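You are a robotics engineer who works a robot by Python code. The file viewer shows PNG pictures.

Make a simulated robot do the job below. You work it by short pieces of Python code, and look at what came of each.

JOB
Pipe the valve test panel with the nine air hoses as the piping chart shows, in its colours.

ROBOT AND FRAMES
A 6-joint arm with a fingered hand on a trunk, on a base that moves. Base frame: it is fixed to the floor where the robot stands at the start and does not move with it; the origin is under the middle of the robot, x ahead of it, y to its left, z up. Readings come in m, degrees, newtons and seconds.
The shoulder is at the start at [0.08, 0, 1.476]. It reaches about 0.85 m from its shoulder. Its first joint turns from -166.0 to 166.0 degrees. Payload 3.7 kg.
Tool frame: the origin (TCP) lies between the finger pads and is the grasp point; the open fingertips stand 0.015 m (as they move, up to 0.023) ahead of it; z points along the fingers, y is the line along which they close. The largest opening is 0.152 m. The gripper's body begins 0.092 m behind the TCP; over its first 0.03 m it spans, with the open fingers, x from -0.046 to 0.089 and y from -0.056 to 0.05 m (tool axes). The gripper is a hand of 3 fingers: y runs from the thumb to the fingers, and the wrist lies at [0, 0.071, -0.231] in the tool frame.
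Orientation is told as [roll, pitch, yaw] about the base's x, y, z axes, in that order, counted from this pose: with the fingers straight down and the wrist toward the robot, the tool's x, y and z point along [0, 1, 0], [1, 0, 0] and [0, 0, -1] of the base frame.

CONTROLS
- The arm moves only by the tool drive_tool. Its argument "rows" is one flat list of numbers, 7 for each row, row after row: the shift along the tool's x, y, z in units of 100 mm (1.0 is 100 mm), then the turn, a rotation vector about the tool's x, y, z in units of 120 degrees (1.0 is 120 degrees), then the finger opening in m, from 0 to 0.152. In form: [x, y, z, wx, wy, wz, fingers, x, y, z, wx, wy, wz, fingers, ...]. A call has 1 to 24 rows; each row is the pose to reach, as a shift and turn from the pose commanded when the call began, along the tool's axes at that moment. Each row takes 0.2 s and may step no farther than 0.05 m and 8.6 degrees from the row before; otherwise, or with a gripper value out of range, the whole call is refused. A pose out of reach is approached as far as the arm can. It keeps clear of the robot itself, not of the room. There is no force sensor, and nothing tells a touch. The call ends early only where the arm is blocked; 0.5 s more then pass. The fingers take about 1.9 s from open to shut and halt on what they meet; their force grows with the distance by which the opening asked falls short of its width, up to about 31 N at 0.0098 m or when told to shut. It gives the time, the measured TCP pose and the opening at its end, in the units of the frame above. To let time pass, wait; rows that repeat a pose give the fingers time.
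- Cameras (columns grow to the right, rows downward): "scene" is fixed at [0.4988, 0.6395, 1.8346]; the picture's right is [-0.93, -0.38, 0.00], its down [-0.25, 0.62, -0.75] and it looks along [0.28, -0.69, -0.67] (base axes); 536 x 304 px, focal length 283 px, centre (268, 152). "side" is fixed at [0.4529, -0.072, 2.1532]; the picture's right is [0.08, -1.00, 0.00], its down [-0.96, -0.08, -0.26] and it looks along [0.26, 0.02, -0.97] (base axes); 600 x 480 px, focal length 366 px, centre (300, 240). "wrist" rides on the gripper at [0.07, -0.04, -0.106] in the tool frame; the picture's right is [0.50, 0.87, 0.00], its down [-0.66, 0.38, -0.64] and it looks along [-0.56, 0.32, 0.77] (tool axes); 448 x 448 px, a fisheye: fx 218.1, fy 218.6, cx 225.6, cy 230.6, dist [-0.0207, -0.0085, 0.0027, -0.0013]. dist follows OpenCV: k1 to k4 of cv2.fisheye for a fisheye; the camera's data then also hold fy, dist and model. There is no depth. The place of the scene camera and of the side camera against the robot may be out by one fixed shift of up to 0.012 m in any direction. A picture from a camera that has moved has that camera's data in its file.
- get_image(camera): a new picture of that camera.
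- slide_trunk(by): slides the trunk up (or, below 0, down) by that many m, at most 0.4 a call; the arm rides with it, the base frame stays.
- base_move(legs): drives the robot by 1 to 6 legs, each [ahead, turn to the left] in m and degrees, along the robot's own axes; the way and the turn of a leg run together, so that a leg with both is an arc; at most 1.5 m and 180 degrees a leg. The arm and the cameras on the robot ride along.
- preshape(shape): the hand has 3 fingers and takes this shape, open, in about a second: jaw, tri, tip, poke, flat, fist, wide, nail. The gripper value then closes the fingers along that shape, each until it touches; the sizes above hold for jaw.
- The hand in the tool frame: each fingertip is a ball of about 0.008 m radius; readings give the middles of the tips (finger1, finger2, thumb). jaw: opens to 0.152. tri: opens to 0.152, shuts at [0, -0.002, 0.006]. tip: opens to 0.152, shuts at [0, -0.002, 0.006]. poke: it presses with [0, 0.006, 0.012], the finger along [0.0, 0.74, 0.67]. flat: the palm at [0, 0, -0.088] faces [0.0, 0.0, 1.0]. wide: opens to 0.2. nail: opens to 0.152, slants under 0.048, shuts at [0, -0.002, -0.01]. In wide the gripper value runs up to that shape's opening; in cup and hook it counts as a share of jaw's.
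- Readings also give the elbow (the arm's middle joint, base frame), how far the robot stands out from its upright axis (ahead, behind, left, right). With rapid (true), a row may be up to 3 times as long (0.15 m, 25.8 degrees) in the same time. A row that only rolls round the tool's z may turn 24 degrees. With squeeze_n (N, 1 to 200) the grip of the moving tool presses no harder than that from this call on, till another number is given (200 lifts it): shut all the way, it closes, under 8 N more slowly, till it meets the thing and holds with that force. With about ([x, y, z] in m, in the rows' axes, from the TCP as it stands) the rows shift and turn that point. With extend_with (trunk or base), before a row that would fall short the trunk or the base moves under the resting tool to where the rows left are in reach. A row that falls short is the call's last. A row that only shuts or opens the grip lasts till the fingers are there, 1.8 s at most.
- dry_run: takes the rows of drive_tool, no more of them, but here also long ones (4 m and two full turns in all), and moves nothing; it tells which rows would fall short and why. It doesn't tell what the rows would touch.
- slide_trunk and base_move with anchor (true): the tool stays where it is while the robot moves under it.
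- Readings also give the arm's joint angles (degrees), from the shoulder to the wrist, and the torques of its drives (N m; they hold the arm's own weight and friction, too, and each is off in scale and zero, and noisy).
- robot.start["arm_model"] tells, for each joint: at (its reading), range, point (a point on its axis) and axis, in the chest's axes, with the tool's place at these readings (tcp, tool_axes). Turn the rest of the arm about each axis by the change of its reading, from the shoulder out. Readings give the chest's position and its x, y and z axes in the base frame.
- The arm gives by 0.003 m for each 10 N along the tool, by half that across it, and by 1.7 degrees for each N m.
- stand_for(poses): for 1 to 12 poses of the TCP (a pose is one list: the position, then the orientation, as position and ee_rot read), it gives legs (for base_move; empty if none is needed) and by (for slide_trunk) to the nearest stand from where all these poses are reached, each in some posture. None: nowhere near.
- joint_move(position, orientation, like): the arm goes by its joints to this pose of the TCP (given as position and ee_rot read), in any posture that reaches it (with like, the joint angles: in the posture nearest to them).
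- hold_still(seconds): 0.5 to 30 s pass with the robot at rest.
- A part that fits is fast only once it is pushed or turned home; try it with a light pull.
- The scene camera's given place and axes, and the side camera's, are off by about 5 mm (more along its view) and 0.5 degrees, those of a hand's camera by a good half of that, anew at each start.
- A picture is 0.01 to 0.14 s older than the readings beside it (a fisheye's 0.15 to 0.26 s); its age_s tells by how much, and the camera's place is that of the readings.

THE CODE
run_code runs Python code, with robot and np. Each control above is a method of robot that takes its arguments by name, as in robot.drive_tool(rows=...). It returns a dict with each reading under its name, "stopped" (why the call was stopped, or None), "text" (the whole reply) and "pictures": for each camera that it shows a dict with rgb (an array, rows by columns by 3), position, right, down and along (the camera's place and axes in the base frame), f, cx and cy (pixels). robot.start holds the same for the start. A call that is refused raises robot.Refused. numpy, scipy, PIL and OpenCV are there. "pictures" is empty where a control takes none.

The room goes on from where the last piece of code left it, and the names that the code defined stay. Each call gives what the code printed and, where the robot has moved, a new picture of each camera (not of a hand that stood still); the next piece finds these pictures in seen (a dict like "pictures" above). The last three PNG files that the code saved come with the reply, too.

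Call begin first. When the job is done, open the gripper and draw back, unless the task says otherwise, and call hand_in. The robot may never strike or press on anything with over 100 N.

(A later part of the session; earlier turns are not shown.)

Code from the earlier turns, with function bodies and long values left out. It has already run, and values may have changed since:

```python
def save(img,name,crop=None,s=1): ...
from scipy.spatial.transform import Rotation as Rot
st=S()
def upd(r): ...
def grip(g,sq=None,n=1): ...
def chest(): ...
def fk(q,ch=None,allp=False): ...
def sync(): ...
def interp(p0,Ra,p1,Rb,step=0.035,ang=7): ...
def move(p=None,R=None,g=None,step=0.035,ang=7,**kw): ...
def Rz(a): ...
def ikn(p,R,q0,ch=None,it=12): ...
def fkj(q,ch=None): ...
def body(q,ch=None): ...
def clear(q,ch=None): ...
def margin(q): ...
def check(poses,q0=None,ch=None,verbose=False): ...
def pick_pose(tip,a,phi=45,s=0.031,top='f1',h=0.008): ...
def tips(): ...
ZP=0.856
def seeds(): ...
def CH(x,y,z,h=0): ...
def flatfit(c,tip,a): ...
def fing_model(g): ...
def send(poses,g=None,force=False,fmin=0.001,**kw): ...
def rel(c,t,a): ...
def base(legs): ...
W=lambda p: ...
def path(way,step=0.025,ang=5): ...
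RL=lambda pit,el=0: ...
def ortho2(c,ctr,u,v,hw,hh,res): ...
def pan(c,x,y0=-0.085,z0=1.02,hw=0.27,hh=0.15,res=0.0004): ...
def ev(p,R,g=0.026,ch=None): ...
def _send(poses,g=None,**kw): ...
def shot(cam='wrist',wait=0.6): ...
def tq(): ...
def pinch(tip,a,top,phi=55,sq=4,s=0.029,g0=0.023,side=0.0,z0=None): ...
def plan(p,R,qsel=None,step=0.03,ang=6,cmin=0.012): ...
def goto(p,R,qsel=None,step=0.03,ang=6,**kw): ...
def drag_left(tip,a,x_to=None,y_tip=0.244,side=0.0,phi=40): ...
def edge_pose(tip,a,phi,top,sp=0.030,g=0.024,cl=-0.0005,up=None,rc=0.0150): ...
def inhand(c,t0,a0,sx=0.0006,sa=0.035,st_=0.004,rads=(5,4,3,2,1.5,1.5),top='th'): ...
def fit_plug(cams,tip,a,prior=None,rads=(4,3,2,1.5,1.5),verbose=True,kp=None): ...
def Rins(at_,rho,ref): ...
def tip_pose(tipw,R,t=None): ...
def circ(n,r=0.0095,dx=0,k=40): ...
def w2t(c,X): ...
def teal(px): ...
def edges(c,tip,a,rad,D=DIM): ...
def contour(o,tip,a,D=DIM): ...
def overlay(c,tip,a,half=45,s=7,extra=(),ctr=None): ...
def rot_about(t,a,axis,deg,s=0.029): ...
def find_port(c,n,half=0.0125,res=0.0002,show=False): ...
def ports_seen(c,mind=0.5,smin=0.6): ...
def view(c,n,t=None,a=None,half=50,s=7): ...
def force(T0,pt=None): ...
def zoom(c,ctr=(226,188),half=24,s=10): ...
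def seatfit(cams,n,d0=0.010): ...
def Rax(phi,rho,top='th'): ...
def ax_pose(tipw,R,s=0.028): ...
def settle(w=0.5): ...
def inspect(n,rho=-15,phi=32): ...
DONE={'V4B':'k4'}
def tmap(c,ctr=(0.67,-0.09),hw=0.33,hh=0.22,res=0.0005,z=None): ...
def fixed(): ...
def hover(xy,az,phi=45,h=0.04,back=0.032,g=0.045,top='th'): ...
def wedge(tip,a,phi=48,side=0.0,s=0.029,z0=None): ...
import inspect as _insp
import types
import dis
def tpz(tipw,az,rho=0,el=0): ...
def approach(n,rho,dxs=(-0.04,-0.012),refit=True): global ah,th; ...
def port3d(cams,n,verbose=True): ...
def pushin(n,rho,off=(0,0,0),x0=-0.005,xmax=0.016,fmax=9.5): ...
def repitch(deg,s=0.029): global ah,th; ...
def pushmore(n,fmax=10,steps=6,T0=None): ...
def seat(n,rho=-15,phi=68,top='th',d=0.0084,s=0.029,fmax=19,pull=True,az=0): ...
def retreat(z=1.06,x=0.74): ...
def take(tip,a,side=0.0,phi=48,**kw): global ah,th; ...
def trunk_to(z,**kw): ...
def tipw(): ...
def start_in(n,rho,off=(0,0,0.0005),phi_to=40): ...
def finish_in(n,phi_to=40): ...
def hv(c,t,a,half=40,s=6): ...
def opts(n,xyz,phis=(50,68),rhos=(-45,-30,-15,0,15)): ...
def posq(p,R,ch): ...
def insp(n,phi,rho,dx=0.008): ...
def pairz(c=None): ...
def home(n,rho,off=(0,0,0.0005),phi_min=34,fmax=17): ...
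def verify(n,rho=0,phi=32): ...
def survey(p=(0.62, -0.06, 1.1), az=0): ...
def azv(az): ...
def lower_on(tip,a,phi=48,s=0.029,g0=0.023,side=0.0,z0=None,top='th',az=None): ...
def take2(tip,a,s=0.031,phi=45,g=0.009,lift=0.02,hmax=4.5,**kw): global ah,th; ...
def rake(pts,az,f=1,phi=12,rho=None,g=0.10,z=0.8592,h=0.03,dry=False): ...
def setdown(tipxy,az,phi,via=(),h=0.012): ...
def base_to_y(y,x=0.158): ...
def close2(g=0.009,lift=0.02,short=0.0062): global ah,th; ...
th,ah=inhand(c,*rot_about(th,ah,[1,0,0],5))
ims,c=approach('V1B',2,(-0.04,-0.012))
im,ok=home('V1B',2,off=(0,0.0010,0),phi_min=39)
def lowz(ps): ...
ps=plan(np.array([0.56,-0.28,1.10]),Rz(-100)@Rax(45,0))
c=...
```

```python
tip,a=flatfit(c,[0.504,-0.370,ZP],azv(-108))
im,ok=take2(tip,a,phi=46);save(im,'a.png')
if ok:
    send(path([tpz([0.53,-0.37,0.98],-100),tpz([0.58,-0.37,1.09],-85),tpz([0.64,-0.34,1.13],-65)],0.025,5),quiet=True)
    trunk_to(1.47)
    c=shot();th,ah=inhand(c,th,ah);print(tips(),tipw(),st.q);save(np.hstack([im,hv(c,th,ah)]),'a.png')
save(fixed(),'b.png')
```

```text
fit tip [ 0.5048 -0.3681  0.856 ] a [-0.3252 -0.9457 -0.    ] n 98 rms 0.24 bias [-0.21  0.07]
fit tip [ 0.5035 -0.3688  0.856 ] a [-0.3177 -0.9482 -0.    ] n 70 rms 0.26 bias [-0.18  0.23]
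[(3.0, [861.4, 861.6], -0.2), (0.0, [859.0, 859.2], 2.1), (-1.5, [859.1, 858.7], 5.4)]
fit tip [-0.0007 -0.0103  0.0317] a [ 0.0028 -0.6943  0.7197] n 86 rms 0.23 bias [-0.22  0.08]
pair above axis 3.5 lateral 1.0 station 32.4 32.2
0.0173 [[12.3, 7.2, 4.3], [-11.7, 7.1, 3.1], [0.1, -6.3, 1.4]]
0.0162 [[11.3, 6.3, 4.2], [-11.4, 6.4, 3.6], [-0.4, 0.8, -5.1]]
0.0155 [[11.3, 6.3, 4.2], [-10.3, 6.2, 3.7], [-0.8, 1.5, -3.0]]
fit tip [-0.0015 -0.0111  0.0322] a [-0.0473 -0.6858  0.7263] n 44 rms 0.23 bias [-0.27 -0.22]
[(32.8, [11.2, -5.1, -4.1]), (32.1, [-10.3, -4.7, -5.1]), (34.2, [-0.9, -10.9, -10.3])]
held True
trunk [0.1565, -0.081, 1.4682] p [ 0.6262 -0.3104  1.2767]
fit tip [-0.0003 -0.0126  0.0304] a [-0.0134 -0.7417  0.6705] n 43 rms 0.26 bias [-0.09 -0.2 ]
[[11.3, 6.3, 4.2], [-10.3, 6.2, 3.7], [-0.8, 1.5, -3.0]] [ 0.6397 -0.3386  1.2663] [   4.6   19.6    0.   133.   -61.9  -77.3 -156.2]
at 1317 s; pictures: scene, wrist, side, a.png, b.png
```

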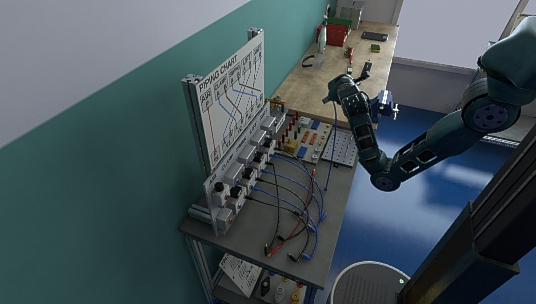

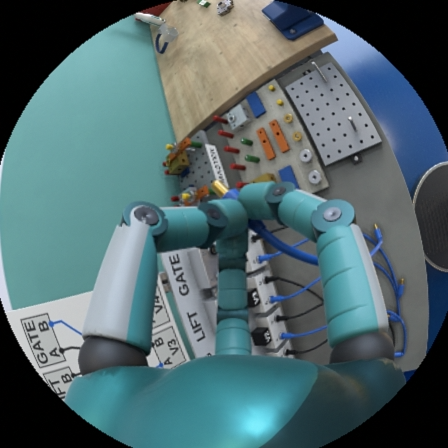

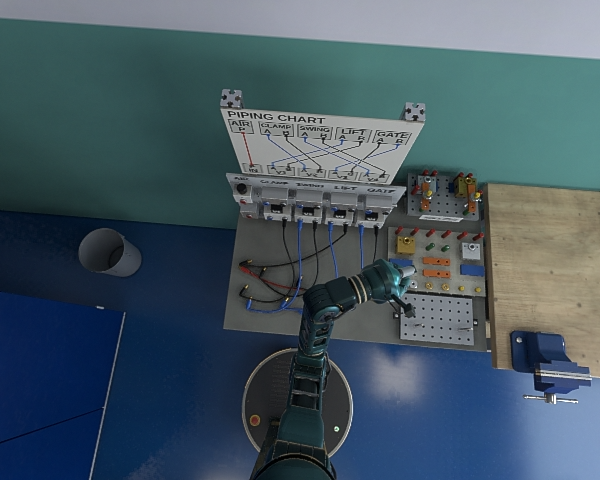

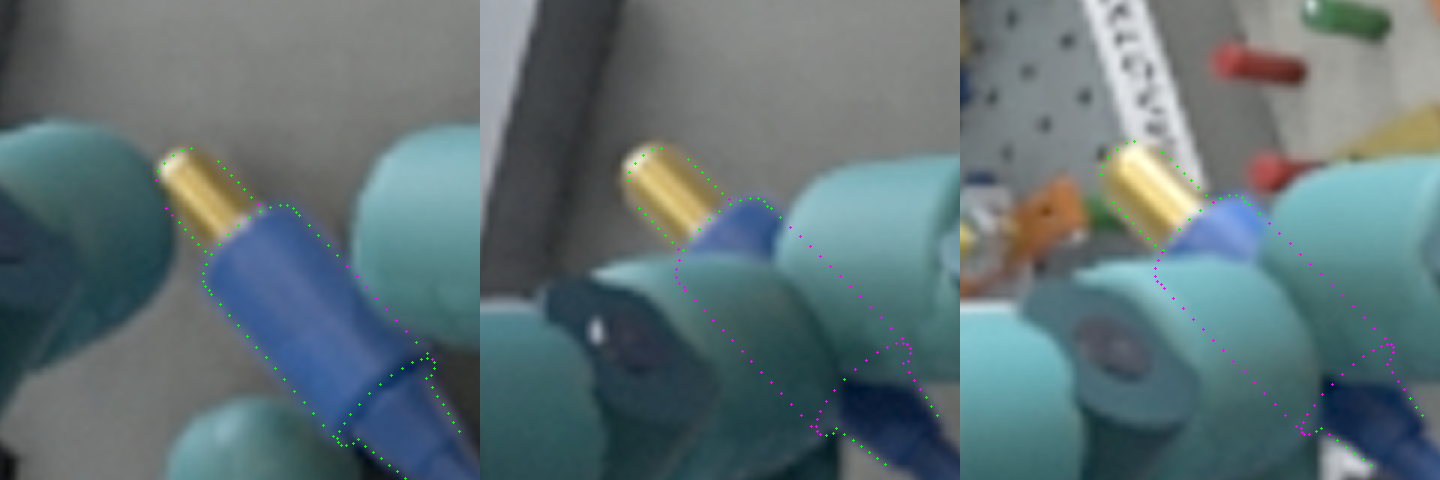

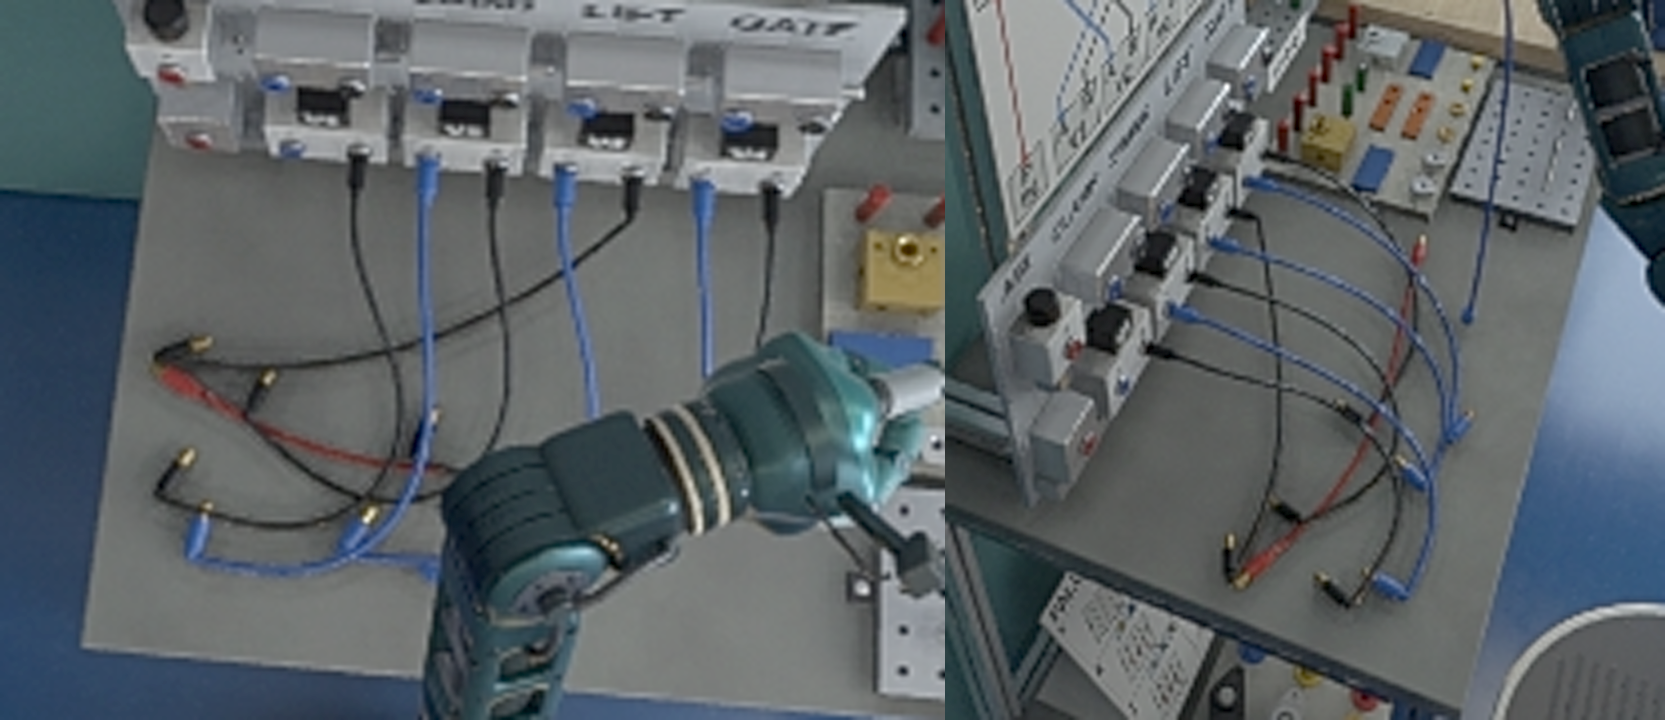

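```python
z=tipw()[2]
w=[tpz([0.61,-0.27,z-0.02],-50,5)];print(check(path(w)))
send(path(w,0.012,3),quiet=True);settle(1.0)
trunk_to(1.41)
w=[tpz([0.68,-0.13,1.14],-25,10),tpz([0.75,-0.01,1.07],-8,6),tpz([0.785,0.06,0.98],0,0)];print(check(path(w)))
send(path(w,0.02,4),quiet=True)
c=shot();th,ah=inhand(c,*rot_about(th,ah,[1,0,0],3))
ims,c=approach('V1A',-3,(-0.04,-0.012));print(rel(c,th,ah))
save(np.hstack(ims),'a.png');save(fixed(),'b.png')
```

```text
{'ok': np.False_, 'margin': np.float64(-4.4), 'clear': (np.float64(0.255), 'table'), 'jstep': np.float64(5.4), 'q': array([   0. ,    6.8,    0. ,  151.4,  -50.7,  -77.2, -158.3])}
Traceback (most recent call last):
  File "code154", line 3, in <module>
    send(path(w,0.012,3),quiet=True);settle(1.0)
    ~~~~^^^^^^^^^^^^^^^^^^^^^^^^^^^^
  File "code33", line 20, in send
    if not force and (not ck['ok'] or fc[0]<min(fmin,f0-1e-4)): raise RuntimeError('not sent: '+str(ck)+str(fc))
                                                                ^^^^^^^^^^^^^^^^^^^^^^^^^^^^^^^^^^^^^^^^^^^^^^^^
RuntimeError: not sent: {'ok': np.False_, 'margin': np.float64(-4.4), 'clear': (np.float64(0.254), 'table'), 'jstep': np.float64(3.2), 'q': array([   0. ,    6.8,    0. ,  151.4,  -50.7,  -77.2, -158.3])}(0.24298670377810333, 'chart')
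at 1317 s; pictures: none, as the robot has not moved
```

```python
w=[tpz([0.61,-0.29,z-0.03],-58,0),tpz([0.615,-0.26,1.20],-50,5)];print(check(path(w)))
send(path(w,0.012,3),quiet=True);settle(0.5)
w=[tpz([0.68,-0.13,1.14],-25,10)];print(check(path(w)))
send(path(w,0.02,4),quiet=True)
trunk_to(1.41)
w=[tpz([0.75,-0.01,1.06],-8,6),tpz([0.785,0.06,0.98],0,0)];print(check(path(w)))
send(path(w,0.02,4),quiet=True)
c=shot();th,ah=inhand(c,*rot_about(th,ah,[1,0,0],3))
ims,c=approach('V1A',-3,(-0.04,-0.012));print(rel(c,th,ah))
save(np.hstack(ims),'a.png');save(fixed(),'b.png')
```

```text
{'ok': np.True_, 'margin': np.float64(1.8), 'clear': (np.float64(0.254), 'table'), 'jstep': np.float64(5.7), 'q': array([  -2.7,   -1.2,    0. ,  145.2,  -56.8,  -69.8, -145.5])}
{'ok': np.True_, 'margin': np.float64(2.6), 'clear': (np.float64(0.259), 'cSWB'), 'jstep': np.float64(3.9), 'q': array([ -11.5,   -8.8,    0. ,  136.1,  -48.6,  -50.6, -133.3])}
trunk [0.1547, -0.0819, 1.4116] p [ 0.6527 -0.1184  1.102 ]
{'ok': np.True_, 'margin': np.float64(13.7), 'clear': (np.float64(0.125), 'cCLA'), 'jstep': np.float64(5.2), 'q': array([ -26.3,    5.8,    0. ,   96.6,  -63.1,  -28.8, -119.4])}
fit tip [-0.0002 -0.0137  0.0292] a [-0.0096 -0.7734  0.6339] n 42 rms 0.17 bias [-0.18 -0.15]
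fit tip [-0.0007 -0.0133  0.0298] a [-0.0256 -0.7592  0.6503] n 41 rms 0.16 bias [-0.27 -0.07]
-0.04 tip-port [-40.   -0.2  -1.5] axis [ 1.     0.014 -0.021] port (array([0.    , 0.0004, 0.0004]), 0.8882680535316467, 0.9640718698501587)
fit tip [-0.0005 -0.0132  0.0299] a [-0.0242 -0.7563  0.6538] n 41 rms 0.16 bias [ 0.02 -0.07]
-0.012 tip-port [-12.1  -0.6   0.5] axis [ 1.    -0.001 -0.004] port (array([ 0.   , -0.   ,  0.001]), 0.8805640935897827, 0.9603016376495361)
q [ -24.7   17.9    0.    77.4  -60.9  -29.6 -123. ] [[11.3, 6.3, 4.2], [-10.3, 6.2, 3.7], [-0.8, 1.5, -3.0]]
[(np.float64(31.8), np.float64(12.9), [11.1, -4.6, -4.9]), (np.float64(31.6), np.float64(12.7), [-10.5, -4.5, -5.6]), (np.float64(32.6), np.float64(15.3), [-1.0, -10.0, -11.6])]
at 1332 s; pictures: scene, wrist, side, a.png, b.png
```

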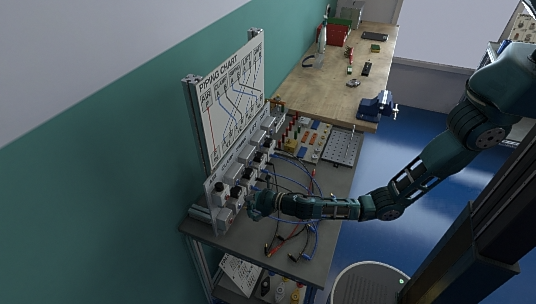

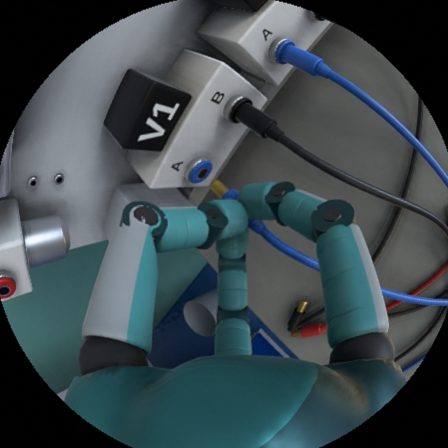

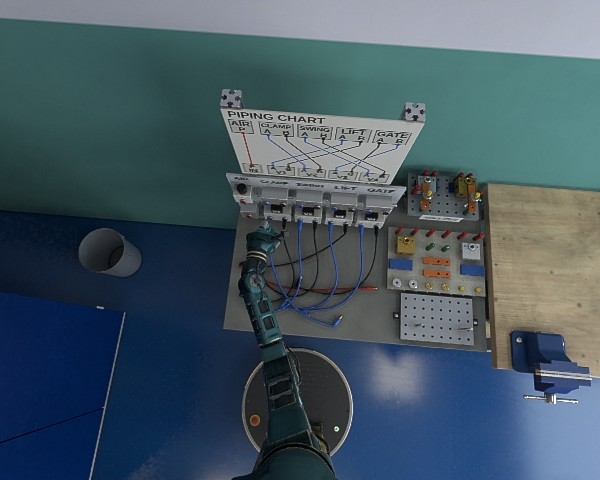

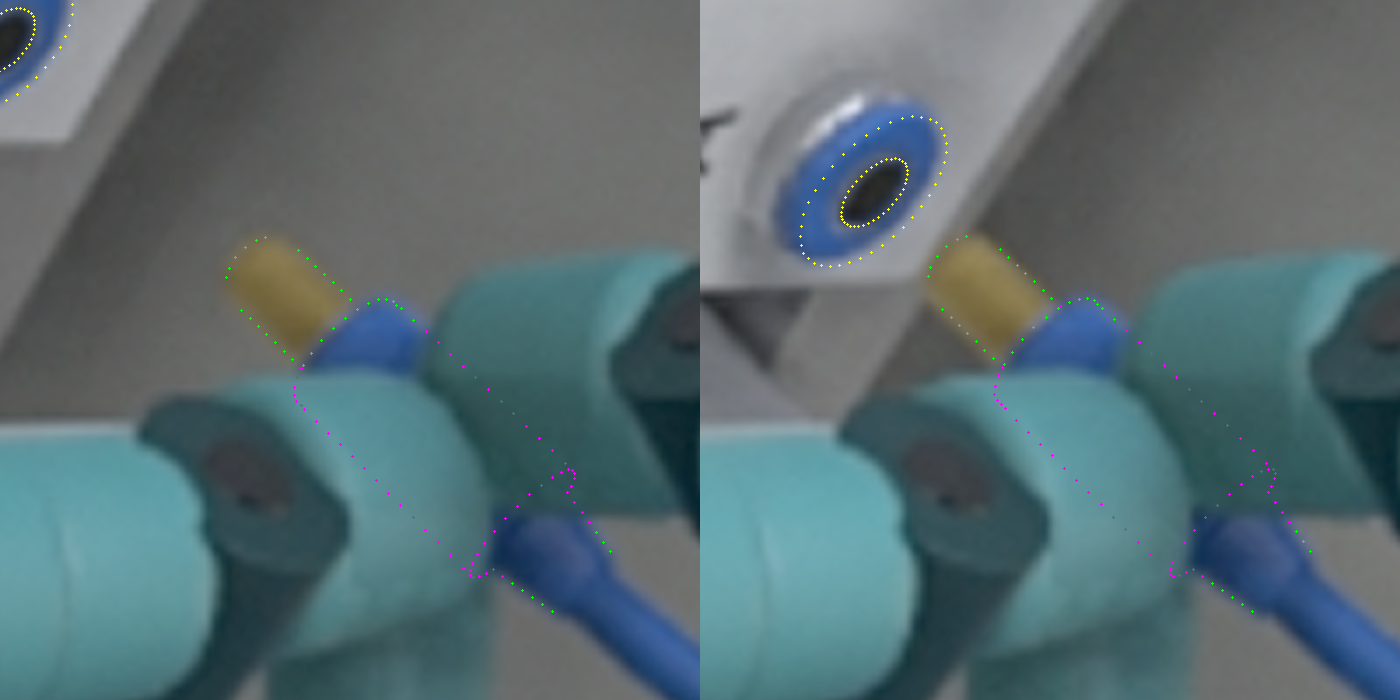

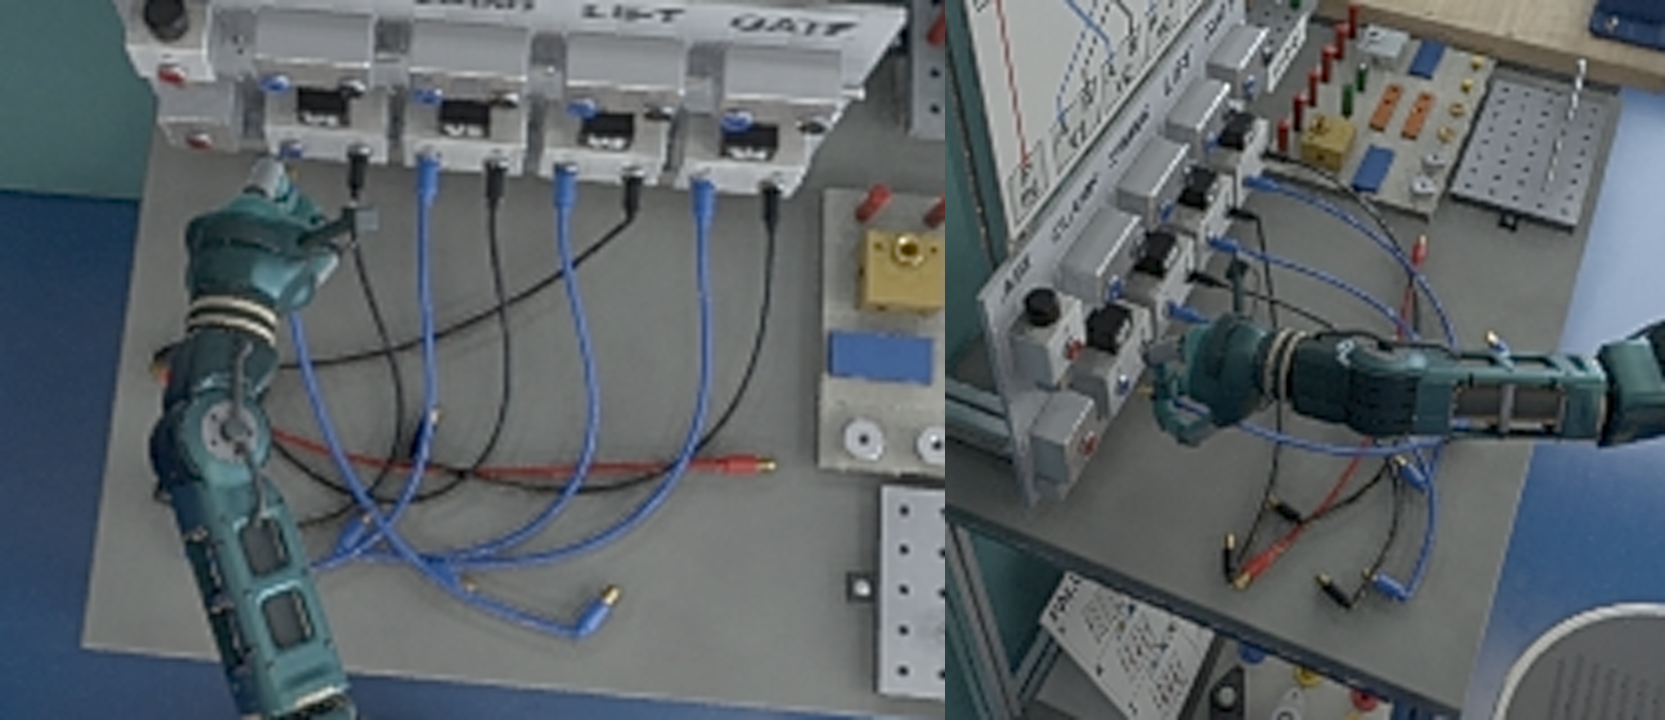

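```python
im,ok=home('V1A',-3,off=(0,0,0),phi_min=36);save(im,'a.png')
if ok: save(verify('V1A',0),'b.png')
```

```text
[(-2, -2.0, [0.4, 0.1, -0.2]), (0, -0.6, [0.6, 0.0, -0.5]), (2, 2.1, [-2.5, -0.6, -1.0]), (4, 4.0, [-1.5, -0.1, -1.8]), (6, 5.0, [-3.7, 0.0, -1.9]), (8, 6.7, [-4.7, -0.1, -1.2]), (10, 8.8, [-3.9, 0.5, -1.7]), (12, 9.0, [-6.6, -0.1, -1.2]), (14, 10.0, [-8.0, 0.8, -1.5]), (16, 10.7, [-10.4, 0.5, -0.7]), (18, 11.6, [-12.4, 0.9, -1.0]), (20, 14.8, [-9.8, 0.6, -1.1]), (22, 15.9, [-11.2, 0.7, -1.1]), (24, 16.1, [-15.5, 0.4, -1.8])] [[11.3, 6.3, 4.2], [-10.3, 6.2, 3.7], [-0.8, 1.5, -3.0]]
fit tip [0.8627 0.0631 0.945 ] a [ 0.9994 -0.0212  0.0283] n 78 rms 0.3 bias [0.   0.18]
V1A depth [14.1 -0.9 -0.2]
at 1355 s; pictures: scene, wrist, side, a.png, b.png
```

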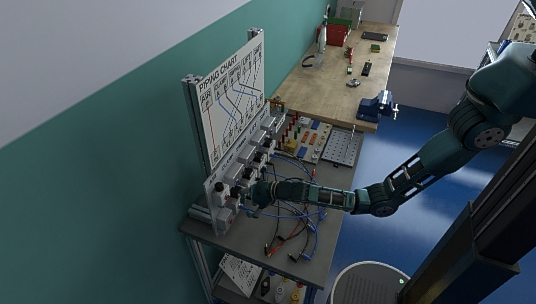

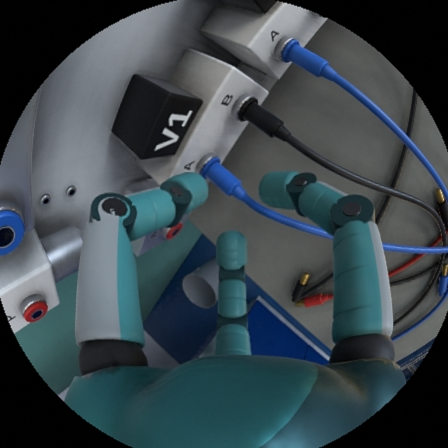

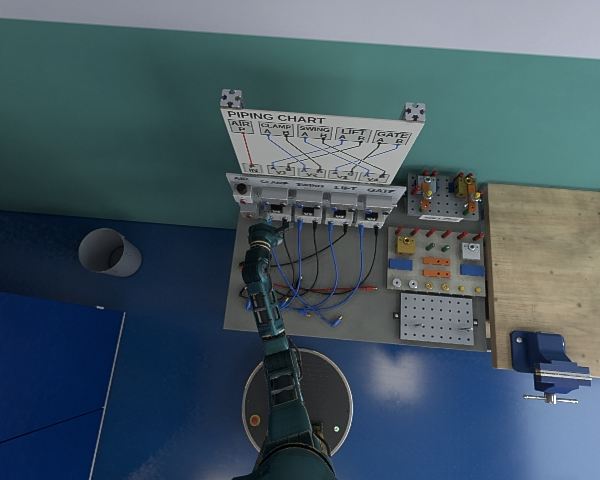

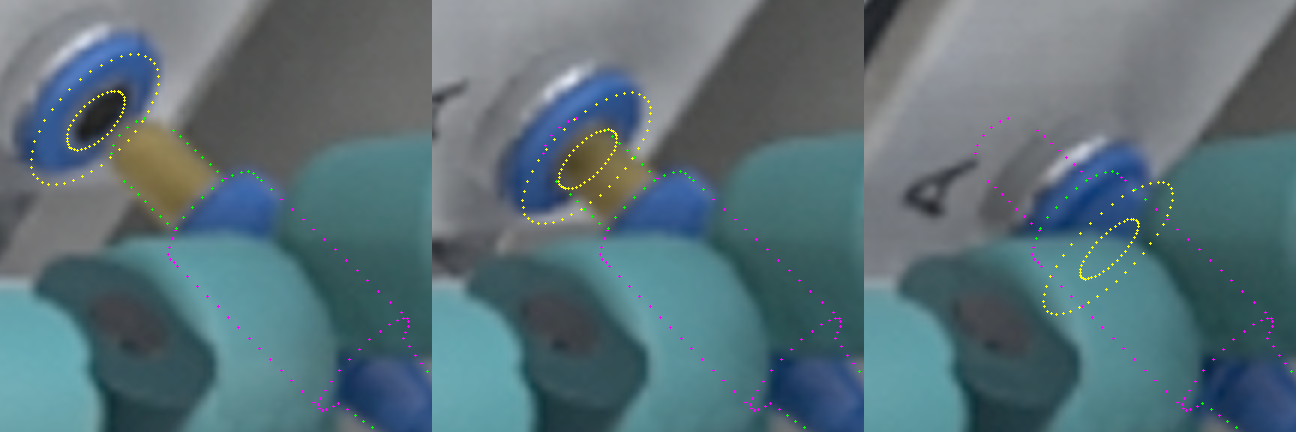

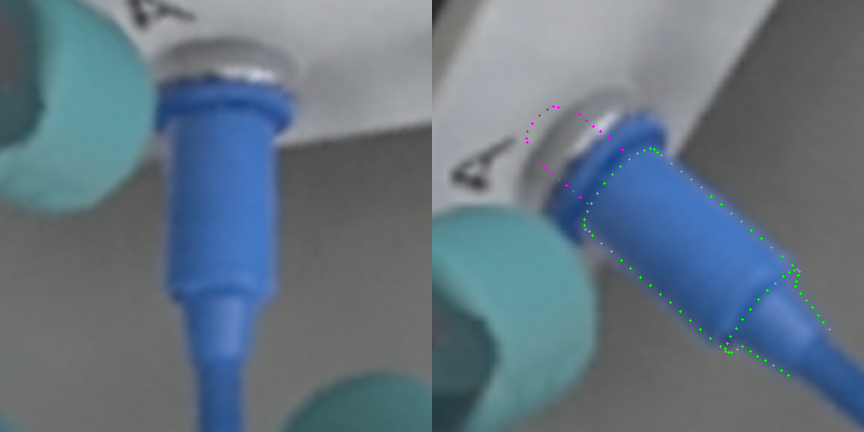

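```python
DONE['V1A']='b4'
retreat(1.08)
grip(0.12,n=6)
cs=[]
for p,az,phi in (((0.66,0.04,1.10),-10,25),((0.64,-0.16,1.10),-55,25)):
    R=Rz(az)@Rax(phi,0);move(np.array(p),R,quiet=True);cs.append(shot());print(st.q)
save(tmap(cs[0],(0.64,-0.07),0.28,0.19,0.0005),'a.png');save(tmap(cs[1],(0.64,-0.07),0.28,0.19,0.0005),'b.png')
```

```text
[ -30.5   14.6    0.   128.6  -35.5  -85.4 -157.6]
[ -10.7   16.2    0.   126.1  -55.6  -95.8 -146.3]
at 1363 s; pictures: scene, wrist, side, a.png, b.png
```

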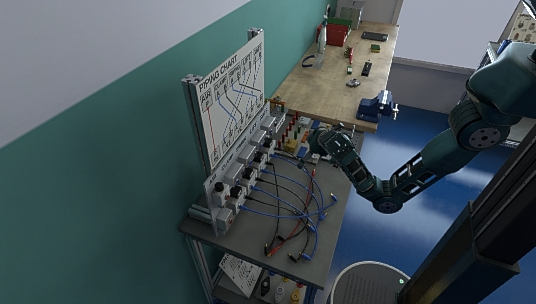

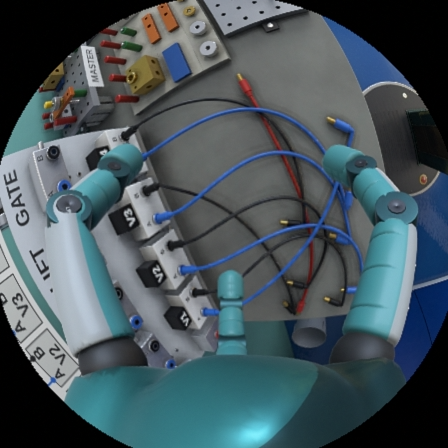

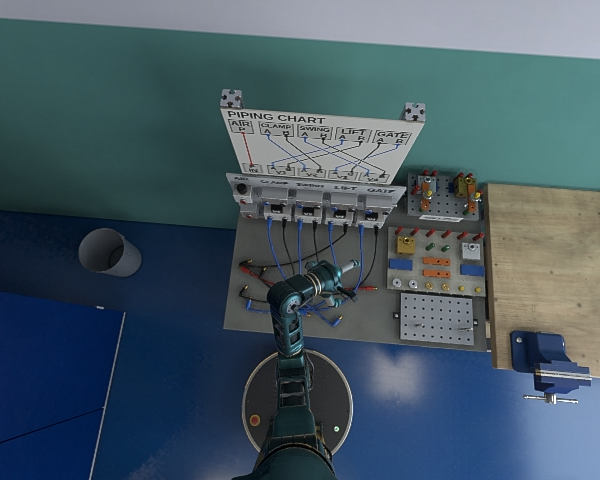

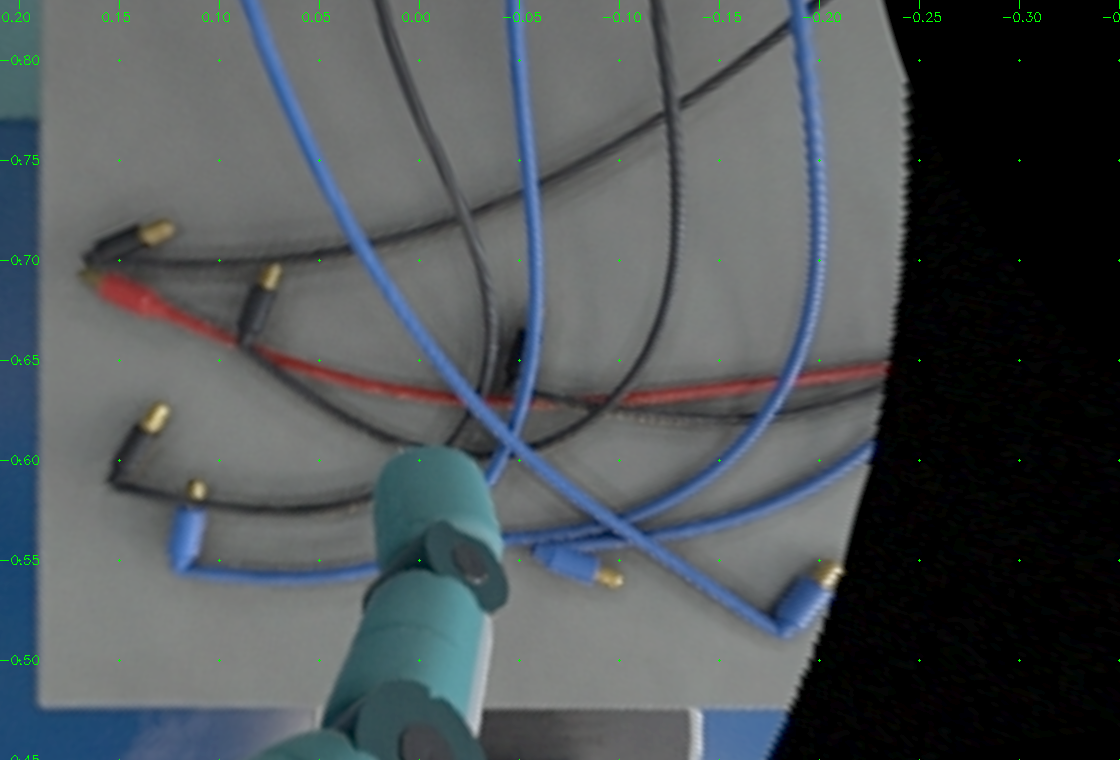

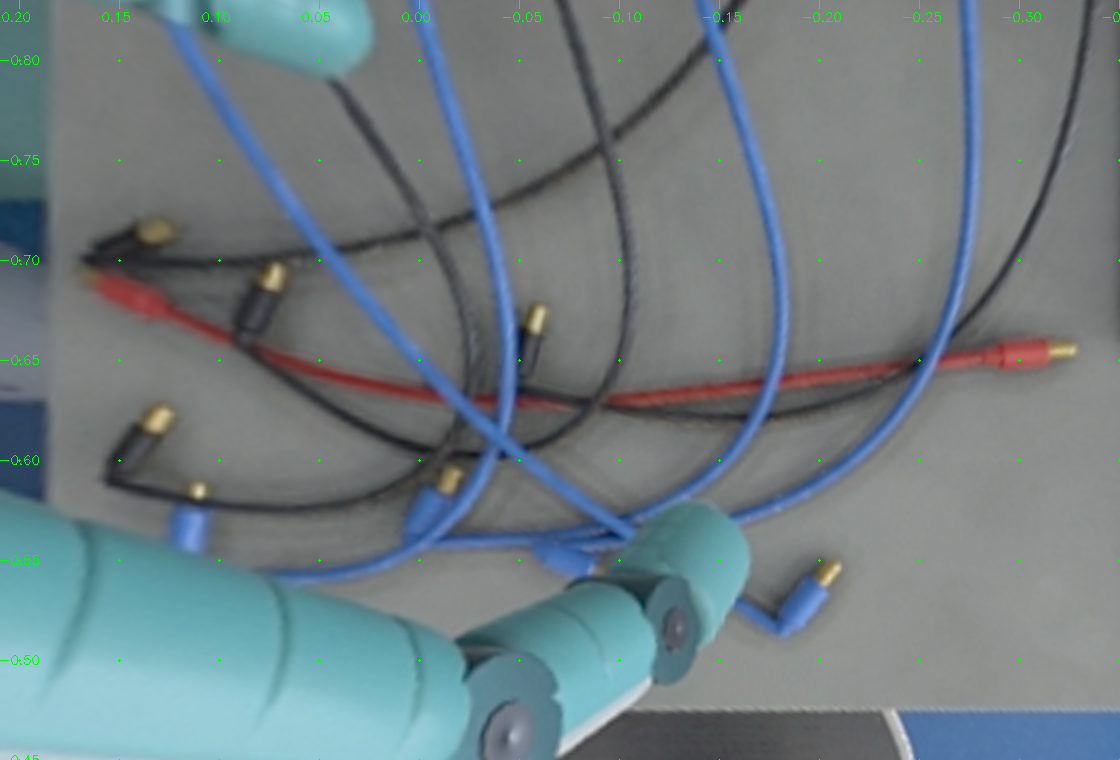

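```python
def iks(p,R,ch=None):
    out=[];cp,cR=ch or chest();d=cR.T@(p-cp);q1=-np.degrees(np.arctan2(d[1],d[0]-0.08))
    for s in seeds():
        s[0]=q1;q,e=ikn(p,R,s,ch,25)
        if e>1e-3: continue
        q=(q+180)%360-180
        if margin(q)>2 and abs(q[0]-q1)<75 and abs(q[0])<145 and not any(np.abs(q-o).max()<2 for o in out): out.append(q)
    return out
def basea(legs):
    p0=st.cp.copy();R0=st.cR.copy();t0=st.r['clock'];r=upd(robot.base_move(legs=legs,anchor=True));sync()
    print('base',st.r['robot x, y, heading'],'drift mm',((st.p-p0)*1000).round(1),'deg',np.degrees(Rot.from_matrix(st.R@R0.T).as_rotvec()).round(1),'dt',round(r['clock']-t0,1),'q',st.q)
def slide_to(y,anchor=True):
    bx,by,h=st.r['robot x, y, heading'];L=float((y-by)/np.sin(np.radians(h)))
    if abs(L)>0.01: (basea if anchor else base)([[L,float(np.clip(-90-h,-2,2))]])
move([0.62,-0.18,1.10],Rz(-70)@Rax(35,0),quiet=True);print(st.q)
h=st.r['robot x, y, heading'][2]
basea([[0,float(-90-h)]])
print(st.r['stands out'],st.r['chest position'])
slide_to(0.0)
save(fixed(),'b.png')
```

```text
[ -15.3   14.2    0.   120.1  -75.6  -96.5 -134.2]
base [0.1567, -0.0835, -89.4] drift mm [0.3 5.1 1.6] deg [-0.1  0.2  0.5] dt 12.9 q [-111.9   28.9    0.    95.3  -78.6 -100.  -123. ]
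[0.268, 0.268, 0.528, 0.304] [0.1549, -0.0818, 1.4112]
base [0.1542, -0.0001, -90.0] drift mm [ 0.6 -1.9 -1.2] deg [-0.   0.1 -0.3] dt 2.4 q [-101.5   25.5    0.   101.4  -72.7  -92.2 -127.9]
at 1380 s; pictures: scene, wrist, side, b.png
```

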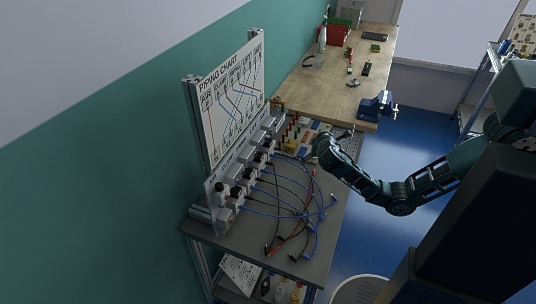

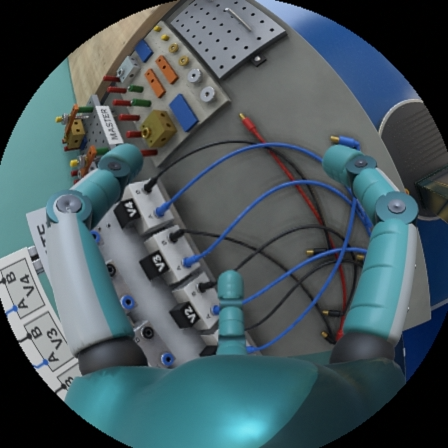

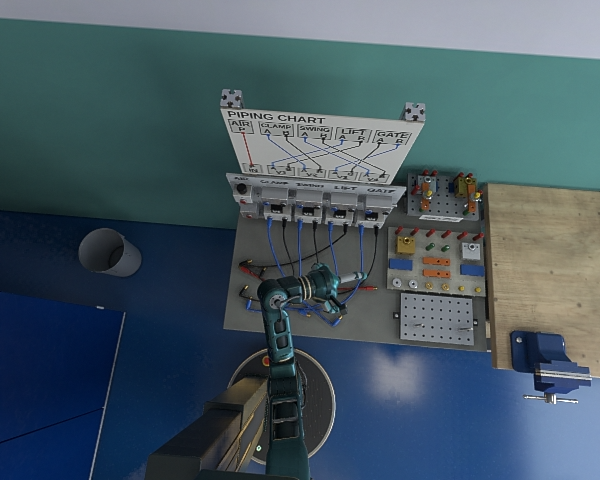

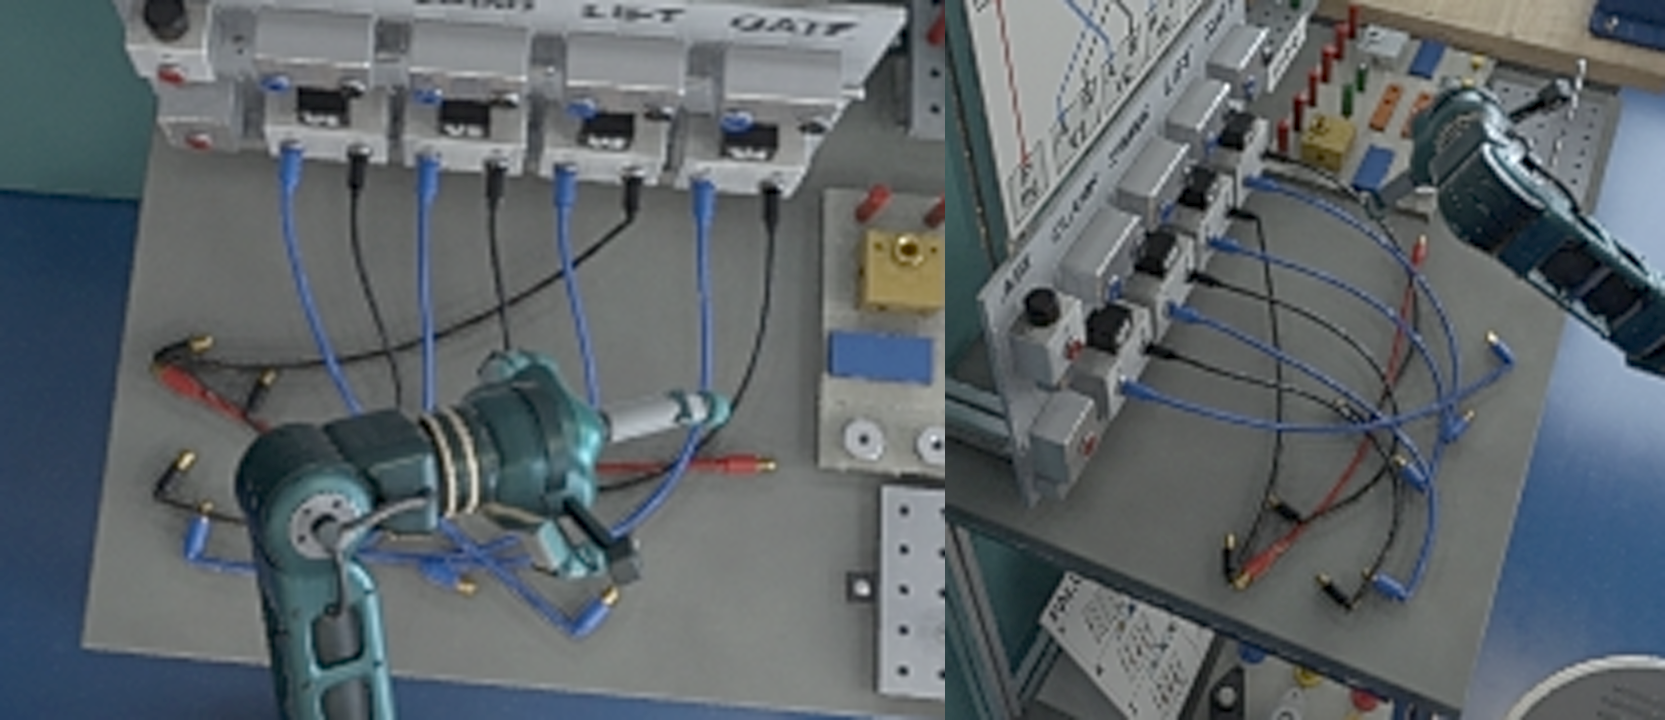

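```python
def arc(hinge,az0,az1,r=0.035,lead=26,n=4):
    s=np.sign(az1-az0);A=np.linspace(az0-s*(lead+12),az1-s*lead,n)
    return [tuple((np.array(hinge)+r*azv(x)[:2]).round(4)) for x in A]
trunk_to(1.34,anchor=True)
pts=arc((0.513,-0.181),-40,-100);print(pts)
c0,c=rake(pts,-85,f=1)
c,_=hover([0.505,-0.226],-100)
save(np.hstack([tmap(c0,(0.53,-0.19),0.08,0.08,0.0003),tmap(c,(0.53,-0.19),0.08,0.08,0.0003)]),'a.png')
```

```text
trunk [0.155, 0.0014, 1.3431] p [ 0.6217 -0.1772  1.0997]
[(np.float64(0.548), np.float64(-0.1822)), (np.float64(0.5445), np.float64(-0.1963)), (np.float64(0.5355), np.float64(-0.2078)), (np.float64(0.5226), np.float64(-0.2146))]
Traceback (most recent call last):
  File "code59", line 7, in ev
    return [(s.round(0).astype(int).tolist(),float(round(clear(s,ch)[0],3)),clear(s,ch)[1]) for s in iks(p,R,ch)]
                                                                                                     ~~~^^^^^^^^
  File "code158", line 4, in iks
    s[0]=q1;q,e=ikn(p,R,s,ch,25)
                ~~~^^^^^^^^^^^^^
  File "code14", line 5, in ikn
    pp,RR,J=fkj(q,ch);e=np.r_[p-pp,Rot.from_matrix(R@RR.T).as_rotvec()]
            ~~~^^^^^^
  File "code14", line 15, in fkj
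    O.append(cp+cR@(R@pts[i]+t));Ax.append(cR@R@axn[i])
                    ~^~~~~~~
ValueError: matmul: Input operand 1 has a mismatch in its core dimension 0, with gufunc signature (n?,k),(k,m?)->(n?,m?) (size 2 is different from 3)
at 1383 s; pictures: scene, wrist, side
```

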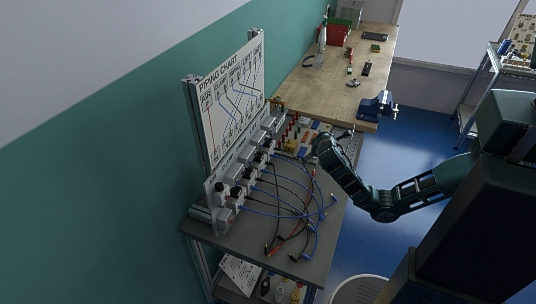

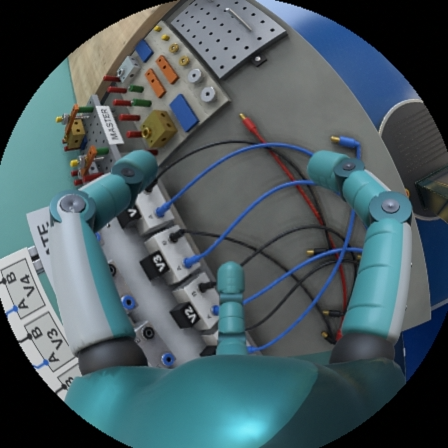

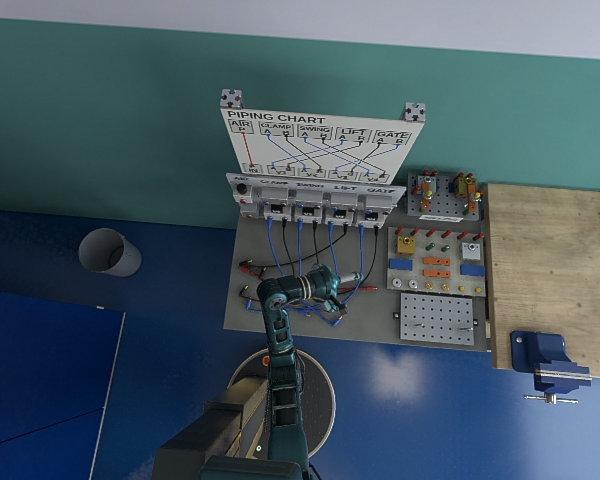

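```python
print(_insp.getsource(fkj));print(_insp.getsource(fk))
pts=np.array(robot.start['arm_model']['point'])
print(fkj(st.q)[0],st.p)
import builtins
used=set()
def walk(co):
    for ins in dis.get_instructions(co):
        if ins.opname=='LOAD_GLOBAL': used.add(ins.argval)
    for k in co.co_consts:
        if hasattr(k,'co_code'): walk(k)
for k,v in list(globals().items()):
    if isinstance(v,types.FunctionType) and v.__globals__ is globals(): walk(v.__code__)
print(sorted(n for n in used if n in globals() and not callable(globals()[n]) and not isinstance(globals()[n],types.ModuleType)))
```

```text
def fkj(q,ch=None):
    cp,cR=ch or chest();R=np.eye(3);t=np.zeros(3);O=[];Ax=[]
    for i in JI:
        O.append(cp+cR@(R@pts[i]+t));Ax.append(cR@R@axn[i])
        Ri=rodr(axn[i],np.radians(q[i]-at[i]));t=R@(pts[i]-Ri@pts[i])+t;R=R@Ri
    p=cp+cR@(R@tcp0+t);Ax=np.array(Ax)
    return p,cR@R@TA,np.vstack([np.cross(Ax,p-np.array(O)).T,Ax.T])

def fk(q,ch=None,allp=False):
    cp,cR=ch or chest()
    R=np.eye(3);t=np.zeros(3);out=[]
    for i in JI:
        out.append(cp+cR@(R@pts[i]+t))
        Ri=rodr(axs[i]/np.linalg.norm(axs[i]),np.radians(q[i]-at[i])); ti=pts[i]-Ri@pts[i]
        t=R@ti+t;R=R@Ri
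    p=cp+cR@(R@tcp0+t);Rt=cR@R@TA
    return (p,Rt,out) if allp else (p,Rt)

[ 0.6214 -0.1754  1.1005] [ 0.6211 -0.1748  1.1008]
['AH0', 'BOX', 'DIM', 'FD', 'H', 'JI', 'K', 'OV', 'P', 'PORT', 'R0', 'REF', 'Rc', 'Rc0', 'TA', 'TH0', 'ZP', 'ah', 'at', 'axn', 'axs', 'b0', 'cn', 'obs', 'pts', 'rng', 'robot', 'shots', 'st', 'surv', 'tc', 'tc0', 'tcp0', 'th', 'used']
at 1383 s; pictures: none, as the robot has not moved
```

```python
c0,c=rake(arc((0.513,-0.181),-40,-100),-85,f=1)
c,_=hover([0.505,-0.226],-100)
save(np.hstack([tmap(c0,(0.53,-0.19),0.08,0.08,0.0003),tmap(c,(0.53,-0.19),0.08,0.08,0.0003)]),'a.png')
```

```text
tips z [[0.452, -0.19, 0.883], [0.548, -0.182, 0.859], [0.512, -0.27, 0.889]] [([-88, 17, 0, 94, -56, -105, -122], 0.087, 'table')] [([-83, 13, 0, 99, -55, -102, -127], 0.087, 'table')]
q [-103.5   18.6    0.    74.4  -85.8 -113.9  -91.2]
at 1396 s; pictures: scene, wrist, side, a.png
```

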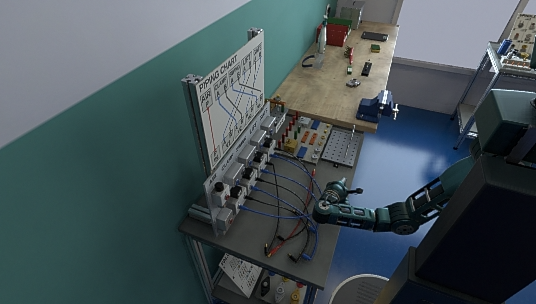

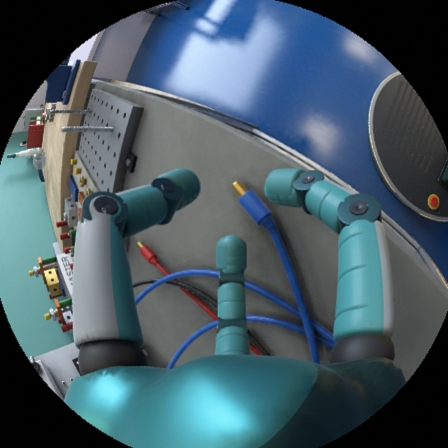

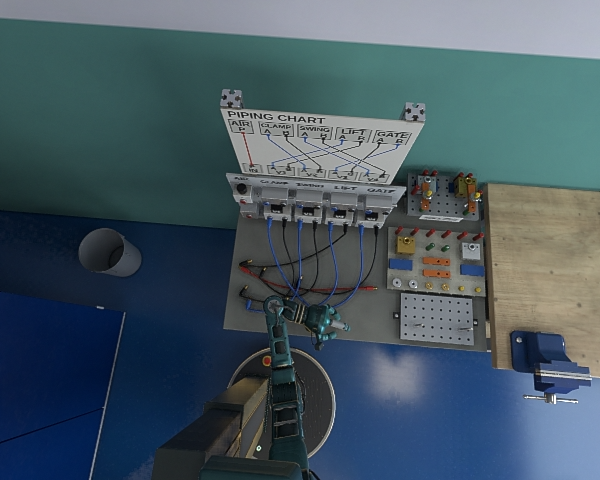

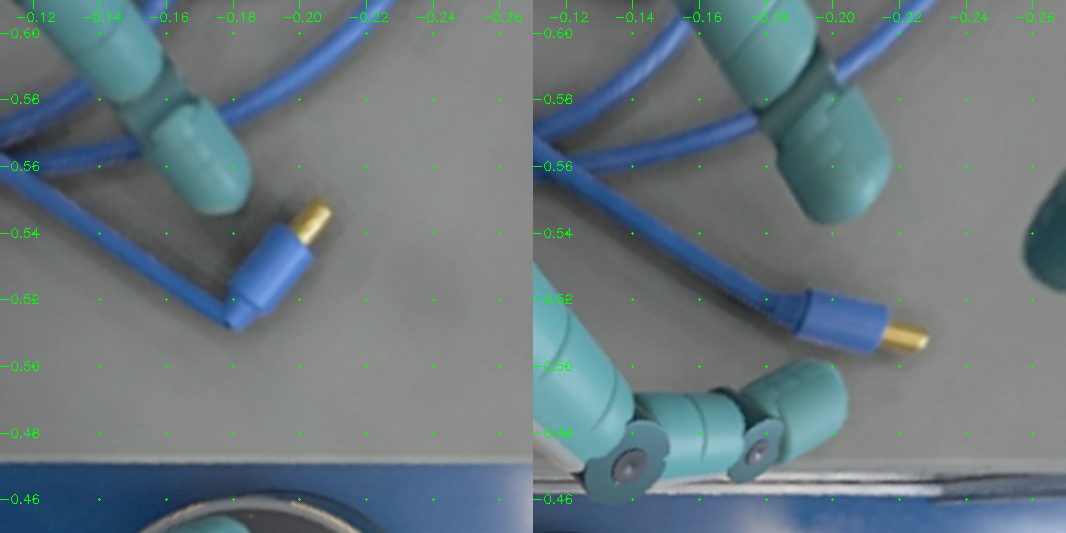

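```python
def hpz(h,az,rho=0,el=0): return tpz(np.array(h)+0.046*azv(az),az,rho,el)
def simulate(steps,p0=None,R0_=None,q0=None,ch0=None,verbose=True):
    """steps: (p,R) waypoint | ('y',base y) | ('z',chest z) anchored"""
    p=st.cp if p0 is None else p0;R=st.cR if R0_ is None else R0_;q=st.q.copy() if q0 is None else np.array(q0,float);cp,cR=ch0 or chest();cp=cp.copy();ok=True
    for s in steps:
        mm=999;q6=999;q4=999;cl=(9,'');err=0;js=0
        if isinstance(s[0],str):
            i={'y':1,'z':2}[s[0]];L=[]
            for v in np.linspace(cp[i],s[1],12)[1:]: c_=cp.copy();c_[i]=v;L.append((p,R,(c_,cR)))
            cp=c_
        else: L=[(a_,b_,(cp,cR)) for a_,b_ in interp(p,R,np.array(s[0],float),s[1],0.025,5)];p,R=np.array(s[0],float),s[1]
        for a_,b_,ch in L:
            q1,e=ikn(a_,b_,q,ch);js=max(js,np.abs(q1-q).max());q=q1;err=max(err,e);mm=min(mm,margin(q));q6=min(q6,abs(q[5]));q4=min(q4,q[3]);cl=min(cl,clear(q,ch))
        good=err<1e-3 and mm>1.5 and q6>10 and q4>25 and cl[0]>0.005 and js<25;ok&=good
        if verbose: print('ok ' if good else 'BAD',s if isinstance(s[0],str) else np.round(s[0],3),'margin',round(mm),'q',q.round(0).astype(int)[[0,1,3,4,5,6]],'clear',round(cl[0],3),cl[1])
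    return ok
def run(steps,step=0.022,ang=5):
    buf=[];st.alpha=0.3
    for s in list(steps)+[('end',0)]:
        if isinstance(s[0],str):
            if buf: send(path(buf,step,ang),quiet=True);buf=[]
            if s[0]=='y': slide_to(s[1])
            if s[0]=='z': trunk_to(s[1],anchor=True)
        else: buf.append(s)
slide_to(0.07)
tip,a=flatfit(c,[0.507,-0.229,ZP],azv(-104))
steps=[hpz([0.55,-0.16,0.94],-95),hpz([0.62,-0.13,1.04],-60),hpz([0.66,-0.12,1.08],-40),('y',-0.21),hpz([0.72,-0.14,1.095],-10),hpz([0.75,-0.146,1.09],0),hpz([0.815,-0.146,1.085],0)]
pp,R=pick_pose(tip,a,46,s=0.031,top='th',h=0.01);simulate([(pp,R)]+steps)
```

```text
base [0.152, 0.0705, -89.9] drift mm [ 0.5 -1.9 -1.6] deg [ 0.2  0.1 -0.2] dt 2.2 q [ -93.4   16.6    0.    77.5  -85.7 -103.9  -93.2]
fit tip [ 0.5074 -0.2268  0.856 ] a [-0.2344 -0.9721 -0.    ] n 99 rms 0.24 bias [-0.19  0.03]
ok  [ 0.514 -0.198  0.87 ] margin 9 q [ -93   21   64  -84 -106  -84] clear 0.045 table
ok  [ 0.549 -0.176  0.959] margin 10 q [ -97   21   81  -91 -102 -102] clear 0.066 table
ok  [ 0.628 -0.144  1.059] margin 16 q [ -99   18  109  -76  -74 -129] clear 0.132 table
ok  [ 0.672 -0.13   1.099] margin 25 q [ -93   19  117  -52  -61 -147] clear 0.167 table
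ok  ('y', -0.21) margin 27 q [-131   35   89  -84  -83 -124] clear 0.178 table
ok  [ 0.736 -0.143  1.114] margin 24 q [-117   28  104  -47  -55 -148] clear 0.165 cLIA
ok  [ 0.766 -0.146  1.109] margin 13 q [-110   29  102  -29  -46 -159] clear 0.137 up
ok  [ 0.831 -0.146  1.104] margin 14 q [-108   38   84  -30  -37 -155] clear 0.076 up
at 1398 s; pictures: scene, wrist, side
```

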